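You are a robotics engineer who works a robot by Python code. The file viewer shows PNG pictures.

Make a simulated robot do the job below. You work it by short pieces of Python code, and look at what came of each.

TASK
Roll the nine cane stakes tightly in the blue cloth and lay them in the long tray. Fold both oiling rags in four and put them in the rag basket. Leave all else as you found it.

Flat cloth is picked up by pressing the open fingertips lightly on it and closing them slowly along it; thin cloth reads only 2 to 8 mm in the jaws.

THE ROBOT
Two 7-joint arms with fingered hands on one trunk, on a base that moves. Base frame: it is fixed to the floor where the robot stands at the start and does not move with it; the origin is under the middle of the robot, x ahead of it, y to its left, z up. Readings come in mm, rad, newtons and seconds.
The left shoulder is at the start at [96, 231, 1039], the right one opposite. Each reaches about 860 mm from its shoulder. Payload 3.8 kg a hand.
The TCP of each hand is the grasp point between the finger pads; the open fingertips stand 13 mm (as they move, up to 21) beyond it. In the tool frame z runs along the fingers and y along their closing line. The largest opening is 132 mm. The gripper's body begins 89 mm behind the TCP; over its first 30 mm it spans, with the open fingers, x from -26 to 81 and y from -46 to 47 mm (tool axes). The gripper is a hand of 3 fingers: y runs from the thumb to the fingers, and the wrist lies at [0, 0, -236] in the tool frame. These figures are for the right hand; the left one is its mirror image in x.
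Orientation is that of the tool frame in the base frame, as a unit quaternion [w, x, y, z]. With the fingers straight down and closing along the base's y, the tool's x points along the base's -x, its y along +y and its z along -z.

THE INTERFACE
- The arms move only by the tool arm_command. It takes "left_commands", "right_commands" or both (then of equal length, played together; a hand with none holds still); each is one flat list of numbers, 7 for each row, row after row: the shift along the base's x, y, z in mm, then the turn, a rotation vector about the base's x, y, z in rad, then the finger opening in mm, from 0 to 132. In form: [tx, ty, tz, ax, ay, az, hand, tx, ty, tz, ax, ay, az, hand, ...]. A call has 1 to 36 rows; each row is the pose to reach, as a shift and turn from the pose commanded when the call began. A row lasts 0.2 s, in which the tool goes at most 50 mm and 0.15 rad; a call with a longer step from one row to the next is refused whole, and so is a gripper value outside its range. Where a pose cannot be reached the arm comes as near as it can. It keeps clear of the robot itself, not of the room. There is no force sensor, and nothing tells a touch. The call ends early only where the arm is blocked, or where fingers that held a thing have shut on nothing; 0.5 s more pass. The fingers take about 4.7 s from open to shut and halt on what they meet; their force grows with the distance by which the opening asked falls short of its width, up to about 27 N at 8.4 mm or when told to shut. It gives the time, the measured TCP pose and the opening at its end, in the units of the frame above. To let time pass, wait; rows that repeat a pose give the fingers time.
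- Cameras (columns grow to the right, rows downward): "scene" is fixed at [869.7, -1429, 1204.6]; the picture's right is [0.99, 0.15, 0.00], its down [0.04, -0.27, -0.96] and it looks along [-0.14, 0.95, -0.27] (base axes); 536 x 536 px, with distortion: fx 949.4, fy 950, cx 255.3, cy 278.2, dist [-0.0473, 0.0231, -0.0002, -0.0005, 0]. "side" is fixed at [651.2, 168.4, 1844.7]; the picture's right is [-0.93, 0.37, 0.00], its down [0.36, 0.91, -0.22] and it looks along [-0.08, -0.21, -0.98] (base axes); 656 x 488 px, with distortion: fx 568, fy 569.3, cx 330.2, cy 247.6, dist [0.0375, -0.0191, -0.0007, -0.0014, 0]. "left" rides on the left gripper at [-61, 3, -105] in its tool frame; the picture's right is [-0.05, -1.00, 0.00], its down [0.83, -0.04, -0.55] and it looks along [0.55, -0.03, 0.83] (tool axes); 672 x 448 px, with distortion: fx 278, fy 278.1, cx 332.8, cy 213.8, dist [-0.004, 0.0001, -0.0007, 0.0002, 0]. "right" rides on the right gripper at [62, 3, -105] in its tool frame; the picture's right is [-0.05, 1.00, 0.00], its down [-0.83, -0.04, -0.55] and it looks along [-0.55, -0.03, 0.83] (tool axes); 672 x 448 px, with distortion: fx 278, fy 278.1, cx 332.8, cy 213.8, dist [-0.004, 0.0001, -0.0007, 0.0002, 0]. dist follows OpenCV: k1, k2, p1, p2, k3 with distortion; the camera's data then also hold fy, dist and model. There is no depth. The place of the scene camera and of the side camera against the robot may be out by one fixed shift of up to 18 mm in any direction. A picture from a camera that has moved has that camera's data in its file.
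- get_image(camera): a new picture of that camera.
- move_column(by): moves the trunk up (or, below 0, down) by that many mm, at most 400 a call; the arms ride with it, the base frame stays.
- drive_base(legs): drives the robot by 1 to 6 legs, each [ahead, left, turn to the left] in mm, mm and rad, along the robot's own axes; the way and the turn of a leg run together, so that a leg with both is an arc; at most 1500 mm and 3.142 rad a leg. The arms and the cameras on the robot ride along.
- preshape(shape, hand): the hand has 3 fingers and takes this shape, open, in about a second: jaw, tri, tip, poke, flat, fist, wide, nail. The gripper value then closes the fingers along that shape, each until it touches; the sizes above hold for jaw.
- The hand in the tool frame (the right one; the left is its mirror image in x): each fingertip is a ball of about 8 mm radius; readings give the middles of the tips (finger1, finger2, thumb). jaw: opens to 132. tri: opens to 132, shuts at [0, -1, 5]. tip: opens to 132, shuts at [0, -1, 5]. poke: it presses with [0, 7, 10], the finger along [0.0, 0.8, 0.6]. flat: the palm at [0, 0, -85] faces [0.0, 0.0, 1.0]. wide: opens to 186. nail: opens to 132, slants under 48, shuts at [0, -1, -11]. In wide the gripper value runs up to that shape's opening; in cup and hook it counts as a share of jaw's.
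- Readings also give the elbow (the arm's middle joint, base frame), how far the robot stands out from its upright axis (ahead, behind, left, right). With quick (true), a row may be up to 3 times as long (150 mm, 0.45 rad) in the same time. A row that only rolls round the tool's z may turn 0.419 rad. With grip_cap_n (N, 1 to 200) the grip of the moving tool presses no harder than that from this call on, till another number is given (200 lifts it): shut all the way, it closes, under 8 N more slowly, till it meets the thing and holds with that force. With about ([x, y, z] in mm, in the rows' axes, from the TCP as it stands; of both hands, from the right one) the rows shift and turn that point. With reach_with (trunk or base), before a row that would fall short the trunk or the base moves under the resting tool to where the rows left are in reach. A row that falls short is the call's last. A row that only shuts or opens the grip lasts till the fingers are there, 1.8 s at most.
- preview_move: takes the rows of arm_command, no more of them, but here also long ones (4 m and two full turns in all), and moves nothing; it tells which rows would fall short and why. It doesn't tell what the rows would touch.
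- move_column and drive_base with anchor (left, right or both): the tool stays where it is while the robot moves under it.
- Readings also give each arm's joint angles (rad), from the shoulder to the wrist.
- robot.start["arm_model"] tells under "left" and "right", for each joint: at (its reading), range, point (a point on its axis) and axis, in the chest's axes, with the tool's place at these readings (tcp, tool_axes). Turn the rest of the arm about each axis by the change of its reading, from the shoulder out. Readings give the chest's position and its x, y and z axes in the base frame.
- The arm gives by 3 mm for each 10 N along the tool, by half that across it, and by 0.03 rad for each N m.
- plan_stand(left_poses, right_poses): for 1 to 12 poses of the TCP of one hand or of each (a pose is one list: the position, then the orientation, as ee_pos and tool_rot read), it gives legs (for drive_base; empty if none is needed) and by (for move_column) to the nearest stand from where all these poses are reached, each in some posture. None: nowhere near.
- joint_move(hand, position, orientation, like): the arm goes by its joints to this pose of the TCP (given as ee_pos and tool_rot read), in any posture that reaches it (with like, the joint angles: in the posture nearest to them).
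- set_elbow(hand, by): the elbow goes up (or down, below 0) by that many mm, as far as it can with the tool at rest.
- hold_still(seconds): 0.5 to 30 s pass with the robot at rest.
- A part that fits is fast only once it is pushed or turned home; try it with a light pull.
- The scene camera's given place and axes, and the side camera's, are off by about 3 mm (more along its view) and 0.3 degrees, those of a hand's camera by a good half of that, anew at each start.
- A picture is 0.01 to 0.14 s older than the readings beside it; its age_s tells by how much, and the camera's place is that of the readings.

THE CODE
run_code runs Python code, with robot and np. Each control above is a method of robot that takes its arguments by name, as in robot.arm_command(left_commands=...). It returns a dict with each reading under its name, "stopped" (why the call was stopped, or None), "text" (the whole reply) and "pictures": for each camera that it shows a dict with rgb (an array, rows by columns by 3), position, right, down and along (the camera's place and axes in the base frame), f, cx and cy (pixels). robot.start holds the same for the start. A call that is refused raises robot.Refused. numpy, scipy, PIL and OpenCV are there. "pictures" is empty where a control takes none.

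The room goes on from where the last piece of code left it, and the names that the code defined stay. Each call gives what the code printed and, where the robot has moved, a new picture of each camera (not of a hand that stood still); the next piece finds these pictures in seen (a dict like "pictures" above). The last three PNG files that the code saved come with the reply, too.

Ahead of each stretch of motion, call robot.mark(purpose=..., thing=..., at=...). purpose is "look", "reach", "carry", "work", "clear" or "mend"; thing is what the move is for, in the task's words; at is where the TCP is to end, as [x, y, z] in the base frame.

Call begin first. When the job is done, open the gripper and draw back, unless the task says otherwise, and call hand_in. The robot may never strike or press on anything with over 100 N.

Request:
begin()

```text
The code runs in /workdir/runs/start0.
clock: 0.0
left_ee_pos: [442.9, 332.4, 985.0]
left_tool_rot: [-0.003, -0.003, 1.0, 0.0]
left_width: 131.8
left_shape: jaw
left_fingertips: [[-12.4, 74.8, 4.2], [11.8, 73.5, 5.0], [-0.1, -75.1, 3.7]]
left_joint angles: [2.681, 1.709, -1.737, 1.915, -1.129, 1.758, -0.819]
left_elbow: [213.1, 510.0, 1154.9]
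right_ee_pos: [365.5, -61.2, 1045.8]
right_tool_rot: [-0.003, -0.001, 1.0, 0.002]
right_width: 131.8
right_shape: jaw
right_fingertips: [[11.4, 74.5, 5.7], [-12.3, 73.4, 5.0], [-0.3, -75.0, 3.3]]
right_joint angles: [2.663, 1.049, -1.311, 1.932, 2.257, -1.716, -0.033]
right_elbow: [335.0, -352.9, 1219.9]
trunk travel left (down, up): [-322.0, 160.0]
robot x, y, heading: [-1.4, -2.2, -0.001]
stands out: [530.0, 280.0, 580.0, 410.0]
chest position: [51.7, 0.0, 1022.2]
chest axes: [[0.856, 0.0, -0.5171], [0.0, 1.0, 0.0], [0.5171, 0.0, 0.856]]
at 0 s; pictures: scene, right, left, side
```

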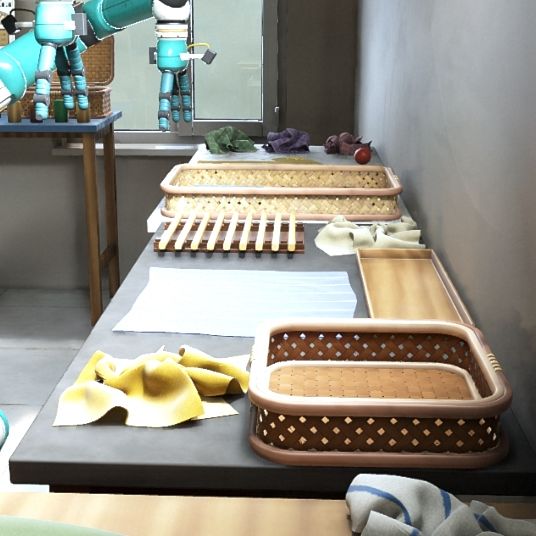

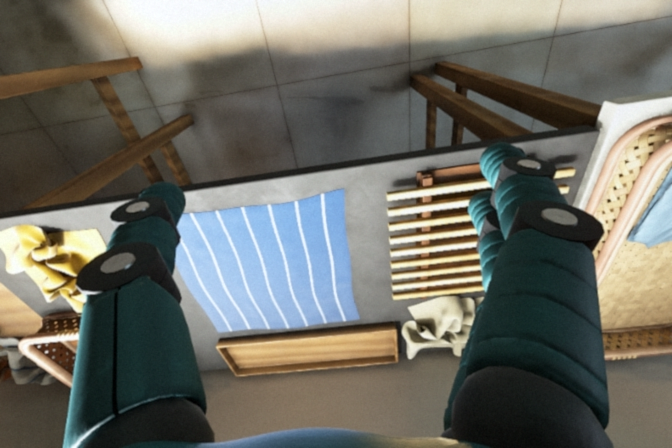

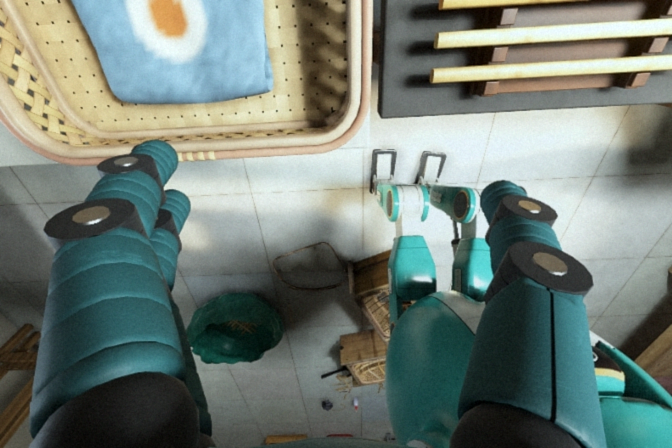

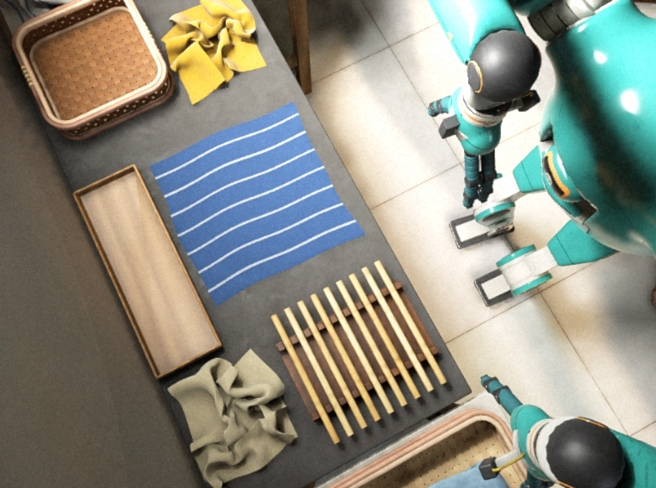

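```python
import numpy as np, cv2, json
from PIL import Image
S=robot.start
print(S.keys())
for k,v in S['pictures'].items():
    print(k,{a:(b if a!='rgb' else b.shape) for a,b in v.items()})
print(S['arm_model'])
def up(pic,name,box=None,s=2):
    im=pic['rgb'] if isinstance(pic,dict) else pic
    if box is not None:
        x0,y0,x1,y1=box; im=im[y0:y1,x0:x1]
    im=cv2.resize(im,None,fx=s,fy=s,interpolation=cv2.INTER_CUBIC)
    Image.fromarray(im).save(name)
up(S['pictures']['side'],'a.png',s=2)
up(S['pictures']['scene'],'b.png',s=2)
up(S['pictures']['right'],'c.png',s=2)
```

```text
dict_keys(['stopped', 'text', 'clock', 'left_ee_pos', 'left_tool_rot', 'left_width', 'left_shape', 'left_fingertips', 'left_joint angles', 'left_elbow', 'right_ee_pos', 'right_tool_rot', 'right_width', 'right_shape', 'right_fingertips', 'right_joint angles', 'right_elbow', 'trunk travel left (down, up)', 'robot x, y, heading', 'stands out', 'chest position', 'chest axes', 'pictures', 'arm_model'])
scene {'position': array([  869.7, -1429. ,  1204.6]), 'right': array([0.9893, 0.1462, 0.    ]), 'down': array([ 0.04  , -0.2706, -0.9619]), 'along': array([-0.1406,  0.9515, -0.2736]), 'f': 949.4, 'cx': 255.3, 'cy': 278.2, 'fy': 950.0, 'dist': array([-0.0473,  0.0231, -0.0002, -0.0005,  0.    ]), 'model': 'radial', 'age_s': 0.123, 'rgb': (536, 536, 3)}
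right {'position': array([ 304.3,  -59.3, 1151.9]), 'right': array([0.0494, 0.9988, 0.0044]), 'down': array([ 0.8342, -0.0436,  0.5498]), 'along': array([ 0.5493, -0.0235, -0.8353]), 'f': 278.0, 'cx': 332.8, 'cy': 213.8, 'fy': 278.1, 'dist': array([-0.004 ,  0.0001, -0.0007,  0.0002,  0.    ]), 'model': 'radial', 'age_s': 0.123, 'rgb': (448, 672, 3)}
left {'position': array([ 504.4,  336.5, 1090.4]), 'right': array([ 5.740e-02, -9.984e-01,  1.000e-04]), 'down': array([-0.8276, -0.0476,  0.5594]), 'along': array([-0.5584, -0.0322, -0.8289]), 'f': 278.0, 'cx': 332.8, 'cy': 213.8, 'fy': 278.1, 'dist': array([-0.004 ,  0.0001, -0.0007,  0.0002,  0.    ]), 'model': 'radial', 'age_s': 0.119, 'rgb': (448, 672, 3)}
side {'position': array([ 651.2,  168.4, 1844.7]), 'right': array([-0.9292,  0.3697,  0.    ]), 'down': array([ 0.3605,  0.9061, -0.2215]), 'along': array([-0.0819, -0.2058, -0.9752]), 'f': 568.0, 'cx': 330.2, 'cy': 247.6, 'fy': 569.3, 'dist': array([ 0.0375, -0.0191, -0.0007, -0.0014,  0.    ]), 'model': 'radial', 'age_s': 0.101, 'rgb': (488, 656, 3)}
{'left': {'at': [2.68065, 1.70885, -1.73695, 1.91393, -1.12958, 1.75737, -0.81769], 'range': [[-1.15192, 2.96706], [-0.40143, 2.56563], [-2.56563, 2.56563], [0.03491, 2.51327], [-2.86234, 2.86234], [-2.00713, 2.00713], [-3.00197, 3.00197]], 'point': [[20.0, 173.9, 0.0], [29.1, 231.5, 36.9], [36.0, 318.5, 78.5], [69.4, 510.2, 196.6], [127.0, 467.8, 266.1], [232.8, 332.6, 373.2], [261.0, 332.6, 326.0]], 'axis': [[0.0, -0.9553, -0.2955], [-0.8957, -0.1314, 0.4249], [-0.0717, -0.9001, -0.4297], [0.8108, 0.1983, -0.5508], [-0.5229, 0.6681, -0.5293], [0.584, 0.7332, 0.3484], [-0.5131, 0.0009, 0.8584]], 'slides': [False, False, False, False, False, False, False], 'tcp': [354.1, 332.4, 170.4], 'tool_axes': [[-0.8583, -0.0052, -0.513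], [-0.004, 1.0, -0.0034], [0.5131, -0.0009, -0.8584]]}, 'right': {'at': [2.66337, 1.04877, -1.31004, 1.93138, 2.25654, -1.71496, -0.03299], 'range': [[-1.15192, 2.96706], [-0.40143, 2.56563], [-2.56563, 2.56563], [0.03491, 2.51327], [-2.86234, 2.86234], [-2.00713, 2.00713], [-3.00197, 3.00197]], 'point': [[20.0, -173.9, 0.0], [29.4, -231.5, 36.8], [62.0, -275.9, 116.3], [140.3, -353.1, 315.6], [145.6, -262.4, 356.7], [135.5, -62.4, 385.5], [163.7, -62.1, 338.3]], 'axis': [[0.0, -0.9553, 0.2955], [0.8878, -0.136, -0.4397], [0.3371, -0.4582, 0.8225], [-0.9386, -0.095, 0.3317], [-0.0498, 0.9886, 0.1422], [0.8586, -0.0303, 0.5117], [0.512, 0.0041, -0.859]], 'slides': [False, False, False, False, False, False, False], 'tcp': [256.5, -61.4, 182.5], 'tool_axes': [[-0.859, -0.0026, -0.512], [-0.0043, 1.0, 0.0022], [0.512, 0.0041, -0.859]]}}
at 0 s; pictures: a.png, b.png, c.png
```

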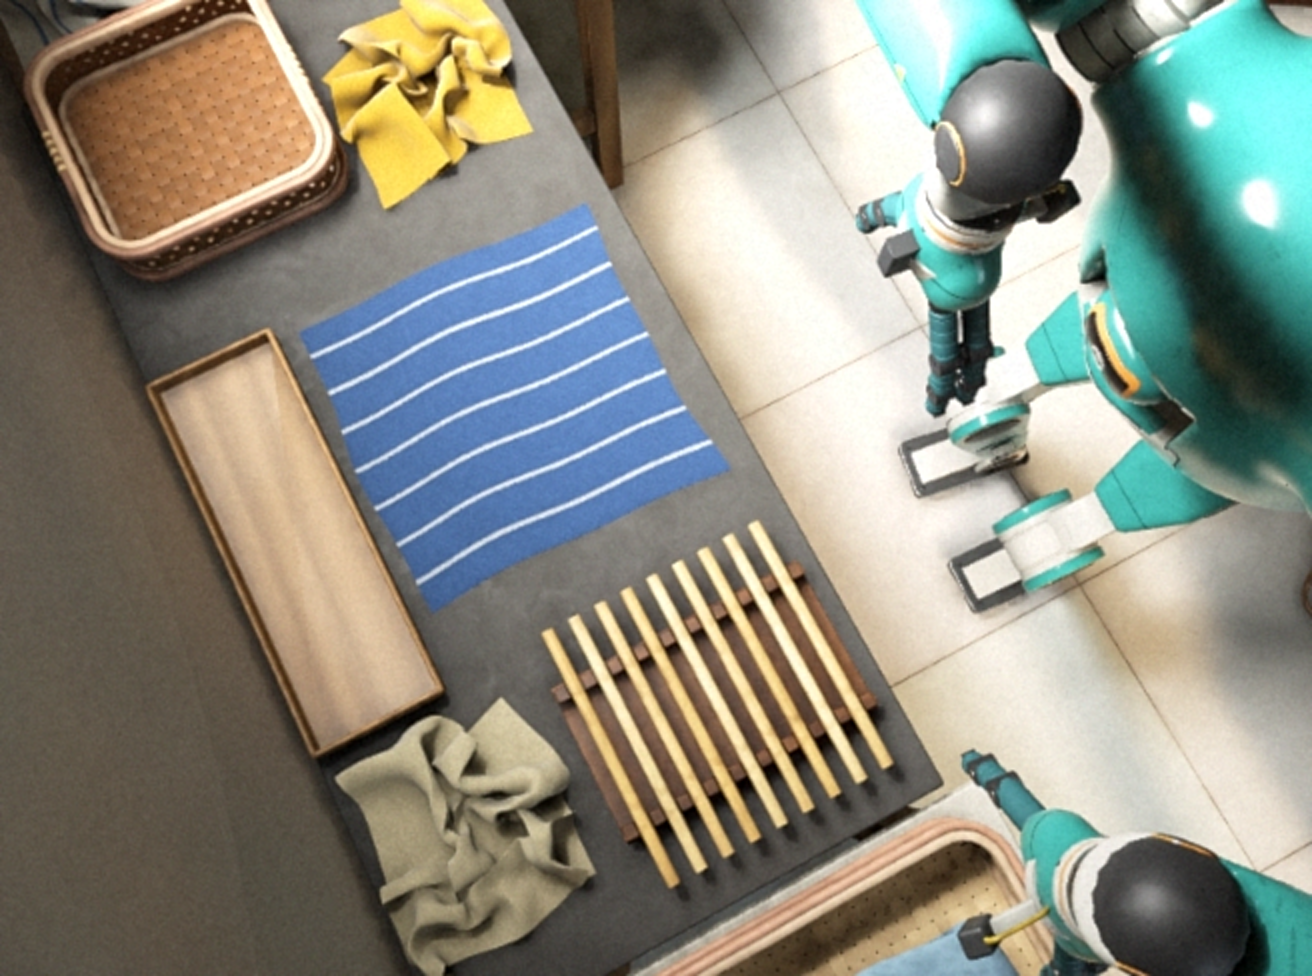

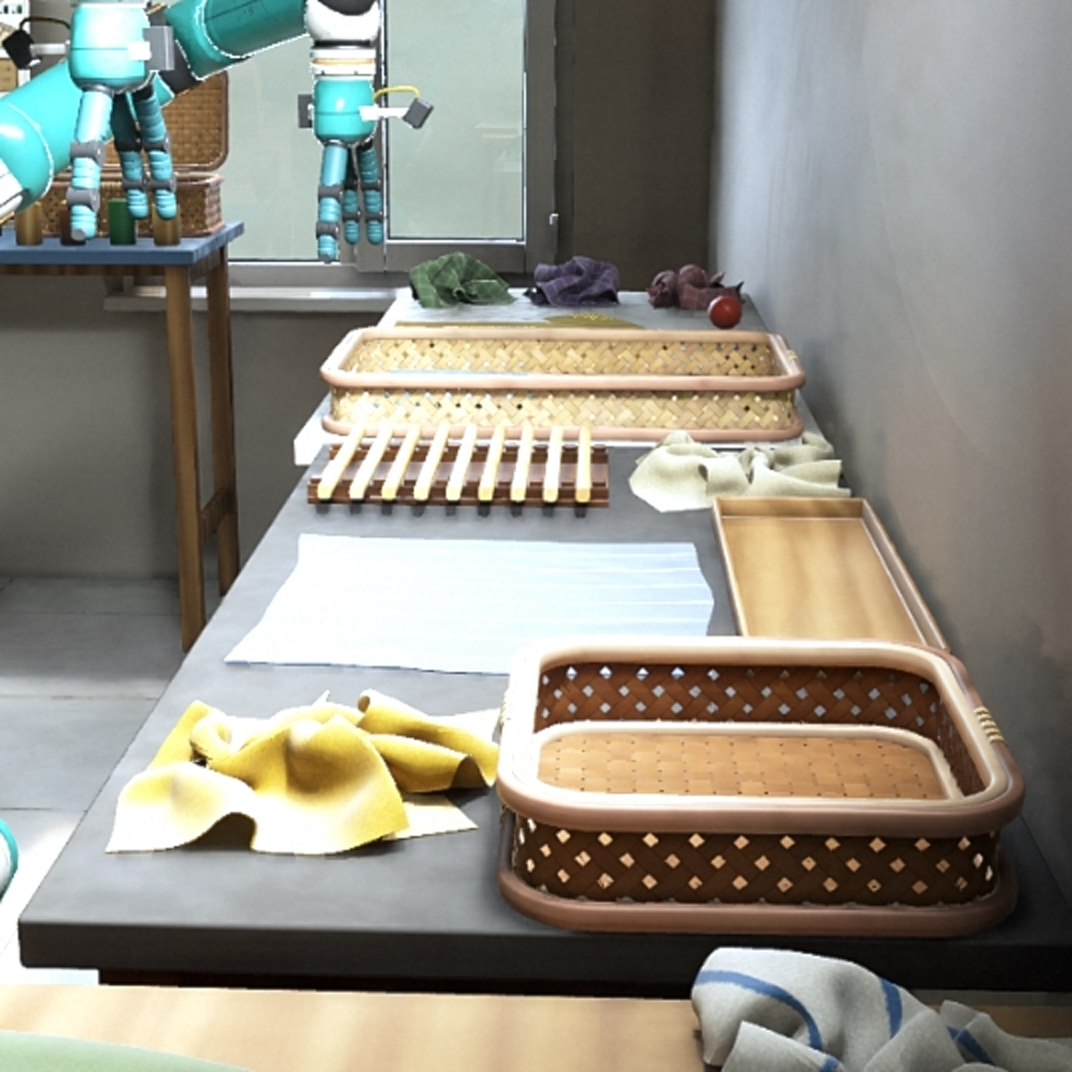

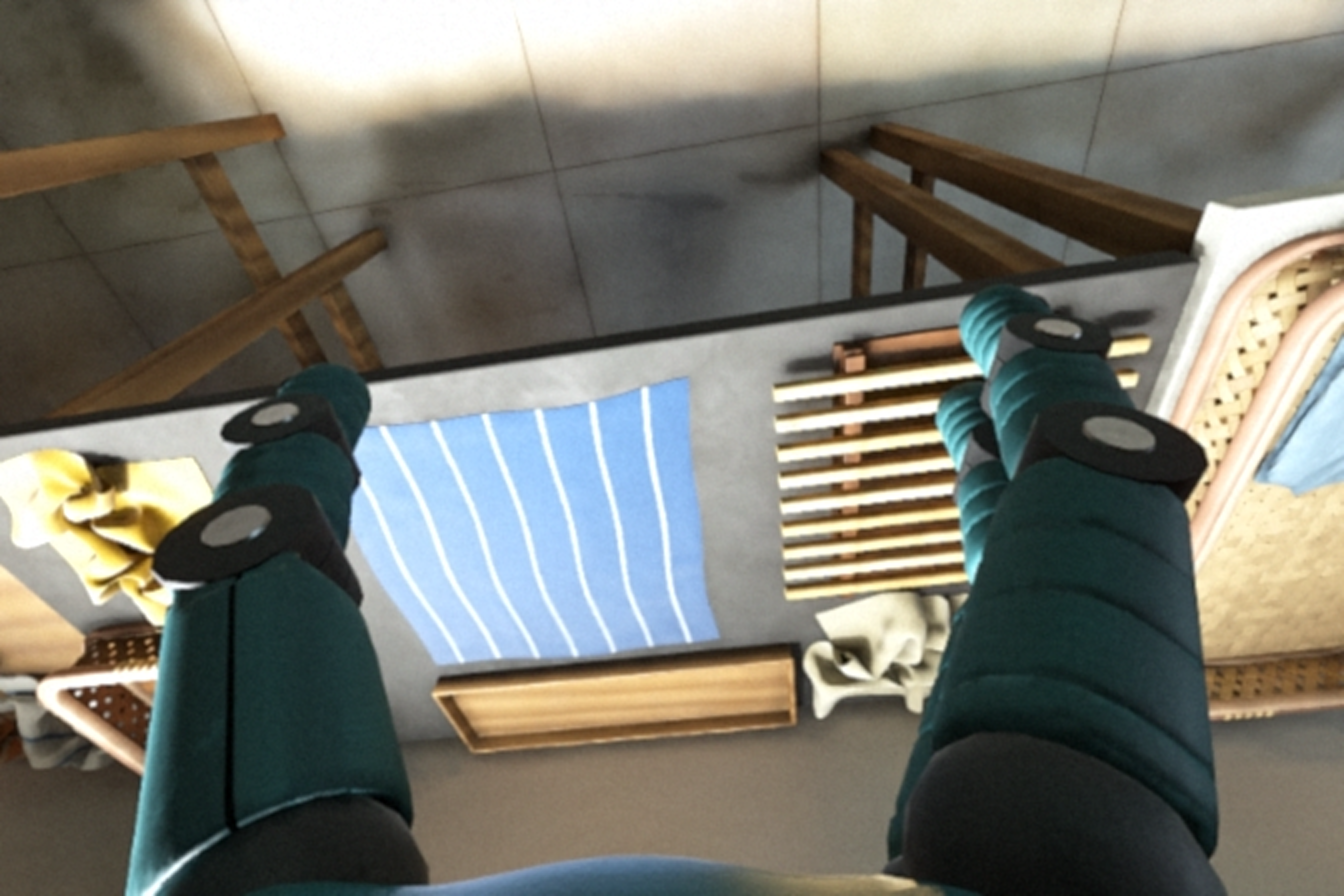

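```python
from scipy.spatial.transform import Rotation as Rot
def Kof(p): return np.array([[p['f'],0,p['cx']],[0,p.get('fy',p['f']),p['cy']],[0,0,1.]])
def Rof(p): return np.array([p['right'],p['down'],p['along']])
def ray(p,u,v):
    n=cv2.undistortPoints(np.array([[[u,v]]],float),Kof(p),np.array(p['dist'],float))[0,0]
    d=Rof(p).T@np.array([n[0],n[1],1.]); return np.array(p['position'],float),d/np.linalg.norm(d)
def onz(p,u,v,z):
    o,d=ray(p,u,v); return o+d*(z-o[2])/d[2]
def proj(p,X):
    X=np.atleast_2d(np.array(X,float)); c=(X-p['position'])@Rof(p).T
    x=c[:,0]/c[:,2]; y=c[:,1]/c[:,2]; k1,k2,p1,p2,k3=p['dist']; r2=x*x+y*y
    r2c=np.minimum(r2,4)
    f=1+k1*r2c+k2*r2c**2+k3*r2c**3
    xd=x*f+2*p1*x*y+p2*(r2+2*x*x); yd=y*f+p1*(r2+2*y*y)+2*p2*x*y
    out=np.stack([p['f']*xd+p['cx'],p.get('fy',p['f'])*yd+p['cy']],1)
    out[c[:,2]<=1]=-1e4
    return out
def tri(*obs):
    A=np.zeros((3,3));b=np.zeros(3);rs=[]
    for p,u,v in obs:
        o,d=ray(p,u,v);M=np.eye(3)-np.outer(d,d);A+=M;b+=M@o;rs.append((o,M))
    X=np.linalg.solve(A,b); return X.round(1),[round(float(np.linalg.norm(M@(X-o))),1) for o,M in rs]
P0=S['pictures']
sd,sc,rc,lc=P0['side'],P0['scene'],P0['right'],P0['left']
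h=lambda x:(x+0.5)/2-0.5
def o2(p,u,v): return (p,h(u),h(v))
print('cloth near-left',tri(o2(sd,731,469),o2(sc,299,534),o2(rc,689,377)))
print('cloth far-left',tri(o2(sd,433,611),o2(sc,694,544),o2(rc,719,638)))
print('cloth near-right',tri(o2(sd,587,204),o2(sc,224,661)))
print('cloth far-right',tri(o2(sd,300,331),o2(rc,438,664)))
print('tray near-left',tri(o2(sd,445,692),o2(sc,714,498),o2(rc,795,646)))
print('tray far-left',tri(o2(sd,315,757),o2(sc,866,499),o2(rc,796,724)))
print('tray near-right',tri(o2(sd,271,328),o2(rc,433,692)))
print('tray far-right',tri(o2(sd,146,386),o2(rc,472,752)))
print('stake1 end',tri(o2(sd,755,524),o2(sc,325,492),o2(rc,776,394)))
print('stake9 end',tri(o2(sd,548,632),o2(sc,583,495),o2(rc,786,593)))
print('stake1 end2',tri(o2(sd,886,767),(lc,432,76),o2(rc,1149,344)))
print('table corner',tri(o2(sd,942,786),(lc,381,113)))
print('yellow corner',tri(o2(sd,533,132),o2(rc,195,457)))
```

```text
cloth near-left (array([493.4, -48.5, 814.8]), [1.0, 7.1, 7.8])
cloth far-left (array([797.4, -26.5, 808.6]), [0.7, 10.5, 10.3])
cloth near-right (array([ 526.2, -346. ,  818.4]), [2.2, 2.2])
cloth far-right (array([ 829.5, -331.9,  794.4]), [3.6, 3.6])
tray near-left (array([807.4,  48.9, 821.3]), [2.3, 15.5, 16.4])
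tray far-left (array([930.7,  58.4, 826.7]), [0.0, 10.6, 10.6])
tray near-right (array([ 851. , -336.5,  812.8]), [3.1, 3.1])
tray far-right (array([ 977.1, -324.8,  812.4]), [2.4, 2.4])
stake1 end (array([498.4,  10.1, 833.9]), [2.0, 8.8, 7.9])
stake9 end (array([705.7,  31.8, 830.1]), [0.9, 9.8, 9.7])
stake1 end2 (array([472.8, 249.1, 822.1]), [1.7, 1.3, 0.7])
table corner (array([432.8, 284.7, 805.4]), [2.8, 2.8])
yellow corner (array([ 545.8, -448. ,  796.2]), [3.6, 3.6])
at 0 s; pictures: none, as the robot has not moved
```

```python
def zoom(pic,box,s=6,name=None,pts=None,grid=10,gamma=1.0):
    x0,y0,x1,y1=box
    im=pic['rgb'][y0:y1,x0:x1]
    if gamma!=1: im=(255*(im/255.)**gamma).astype(np.uint8)
    im=cv2.resize(im,None,fx=s,fy=s,interpolation=cv2.INTER_CUBIC).copy()
    if grid:
        for x in range((x0//grid+1)*grid,x1,grid):
            X=int((x-x0+0.5)*s); cv2.line(im,(X,0),(X,8),(255,0,0),1)
            if x%(2*grid)==0: cv2.putText(im,str(x),(X-12,20),0,0.4,(255,0,0),1)
        for y in range((y0//grid+1)*grid,y1,grid):
            Y=int((y-y0+0.5)*s); cv2.line(im,(0,Y),(8,Y),(255,0,0),1)
            if y%(2*grid)==0: cv2.putText(im,str(y),(10,Y+4),0,0.4,(255,0,0),1)
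    if pts is not None:
        for u,v in pts:
            cv2.circle(im,(int((u-x0+0.5)*s),int((v-y0+0.5)*s)),3,(255,0,255),1)
    if name: Image.fromarray(im).save(name)
    return im
def qR(q): return Rot.from_quat([q[1],q[2],q[3],q[0]])
def tips(r,hand):
    return np.array(r[hand+'_ee_pos'])+qR(r[hand+'_tool_rot']).apply(np.array(r[hand+'_fingertips']))
T=np.vstack([tips(S,'left'),tips(S,'right')]);print(T)
zoom(sc,(10,60,220,150),6,'a.png',proj(sc,T))
zoom(sd,(410,80,560,230),6,'b.png',proj(sd,T))
zoom(sd,(460,350,600,488),6,'c.png',proj(sd,T))
print(proj(sc,T),proj(sd,T))
```

```text
[[ 454.82556214  407.27297669  980.72702331]
 [ 430.62943327  405.8277883   980.0722117 ]
 [ 443.42838869  257.30188517  981.29811483]
 [ 353.91790175   13.29908401 1040.46694446]
 [ 377.62381727   12.24398298 1041.02041651]
 [ 365.92927899 -136.1854664  1042.19784123]]
[[183.17724511 126.66898587]
 [171.01762655 126.88667026]
 [159.0350702  136.03195421]
 [ 65.01905049 117.29663269]
 [ 79.25318621 117.21972308]
 [ 37.65915242 127.728379  ]] [[521.42809692 486.31931344]
 [536.22379029 478.50614512]
 [483.25594489 381.33065532]
 [478.36439589 200.35346292]
 [463.49684919 205.33181299]
 [430.11566688 115.41022403]]
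at 0 s; pictures: a.png, b.png, c.png
```

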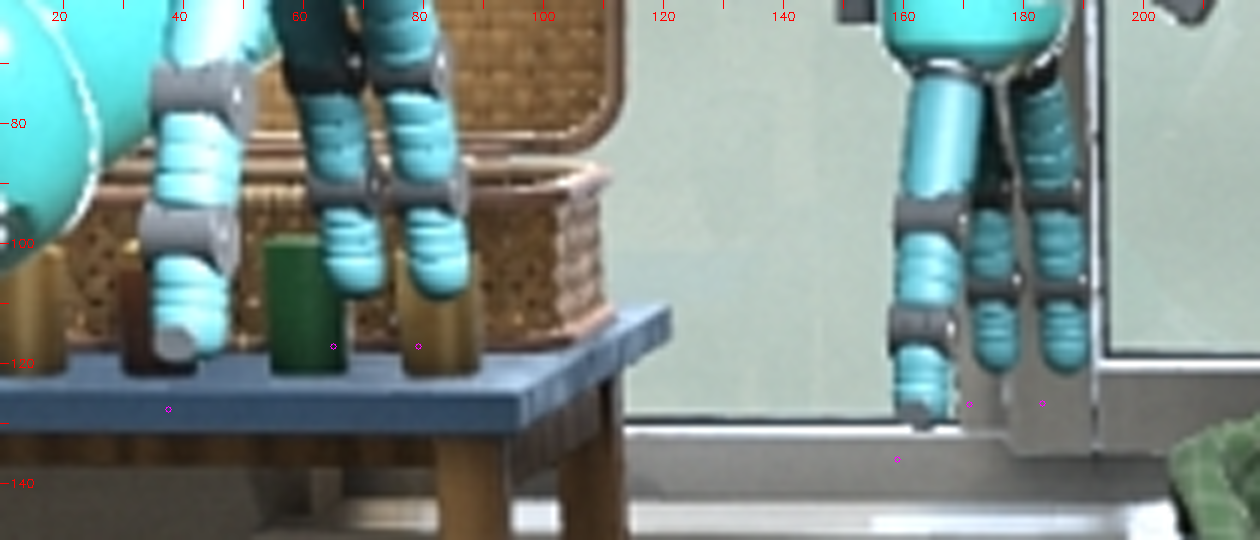

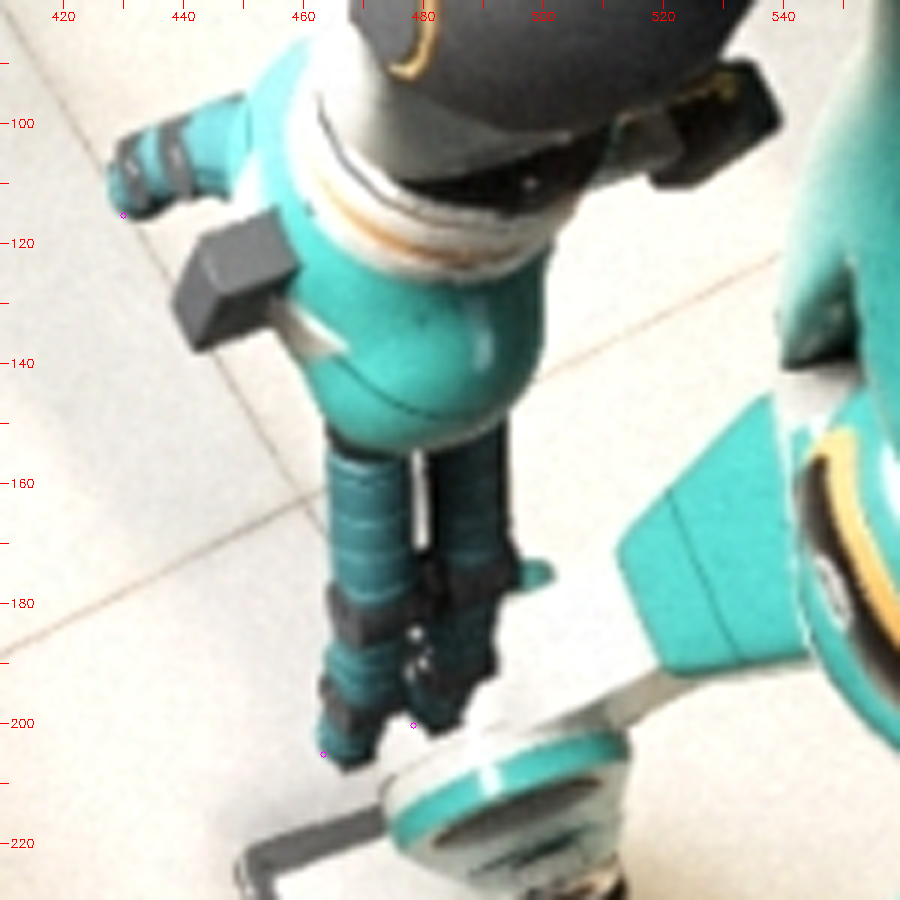

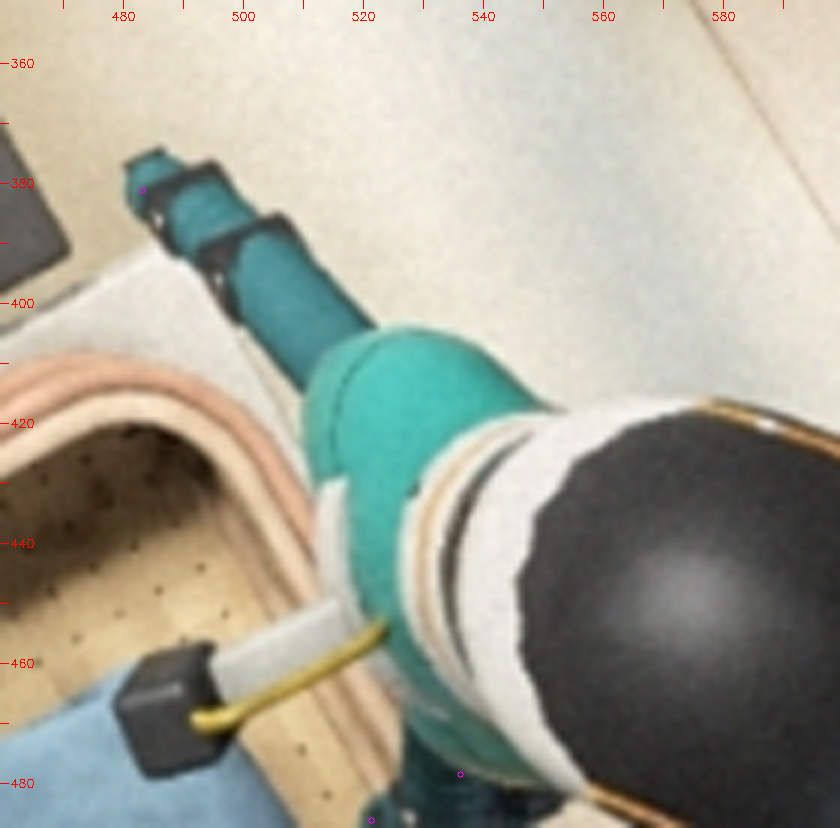

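```python
zoom(sd,(260,250,480,460),5,'a.png')
zoom(sc,(100,200,380,345),5,'b.png',gamma=2.5)
zoom(rc,(170,140,430,390),5,'c.png')
```

```text
at 0 s; pictures: a.png, b.png, c.png
```

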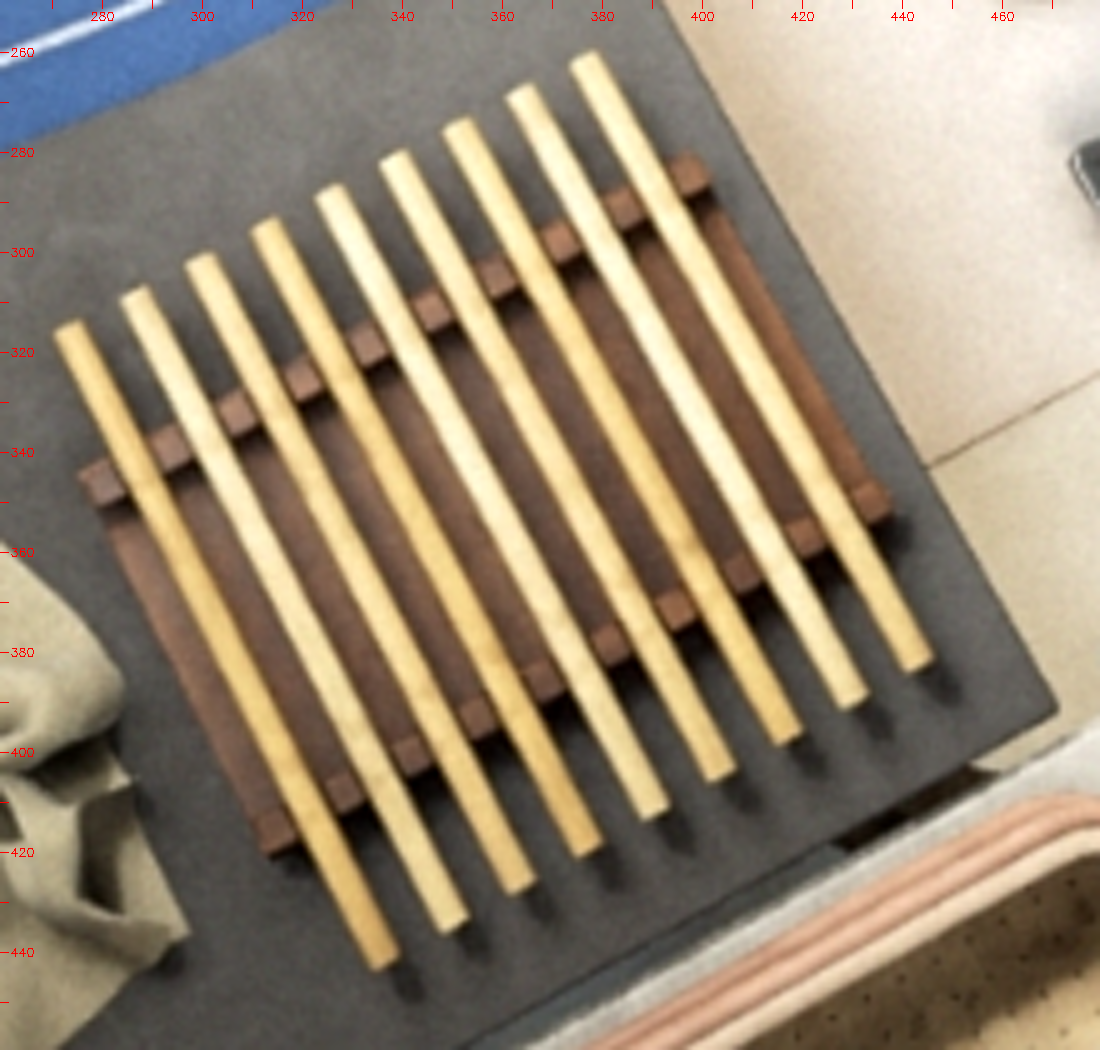

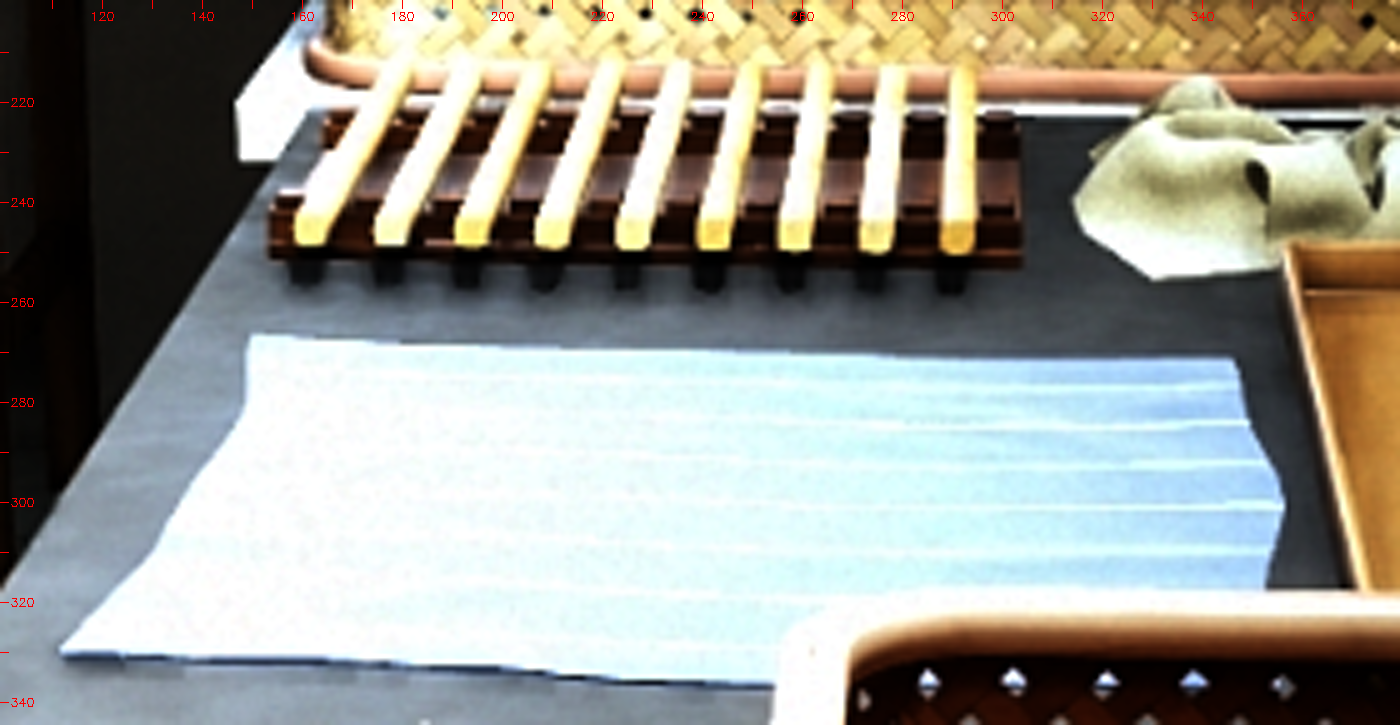

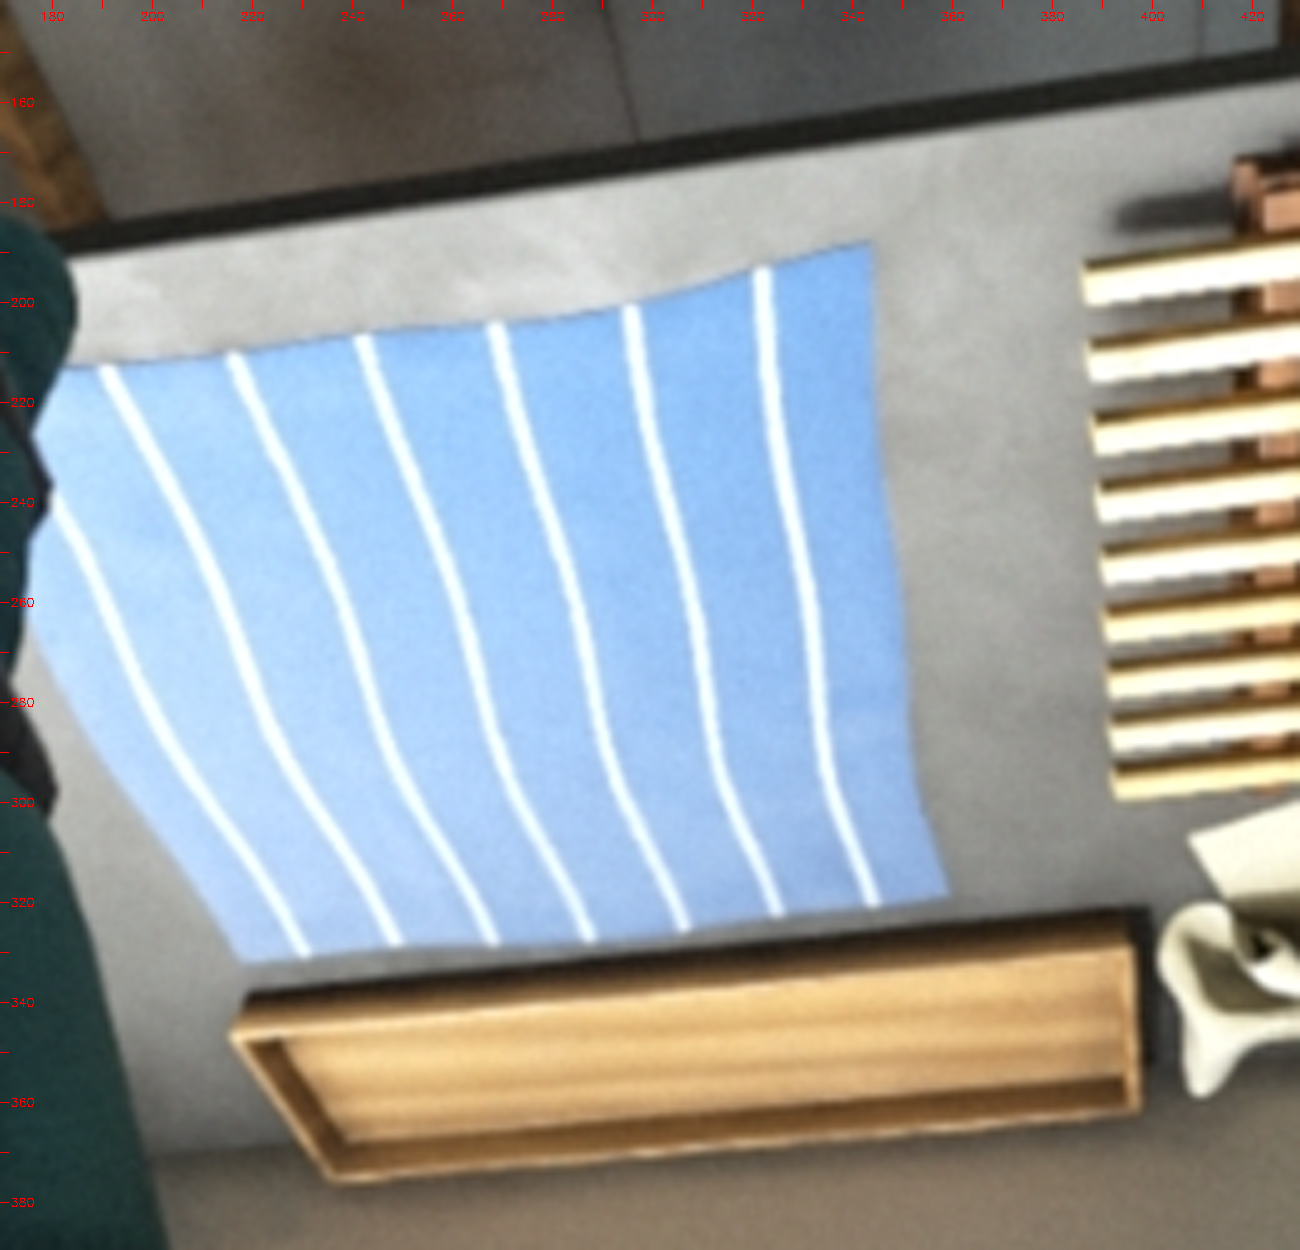

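```python
zoom(lc,(360,0,672,140),4,'a.png')
zoom(sd,(150,0,290,120),8,'b.png')
zoom(sd,(155,335,315,488),7,'c.png',gamma=0.8)
```

```text
at 0 s; pictures: a.png, b.png, c.png
```

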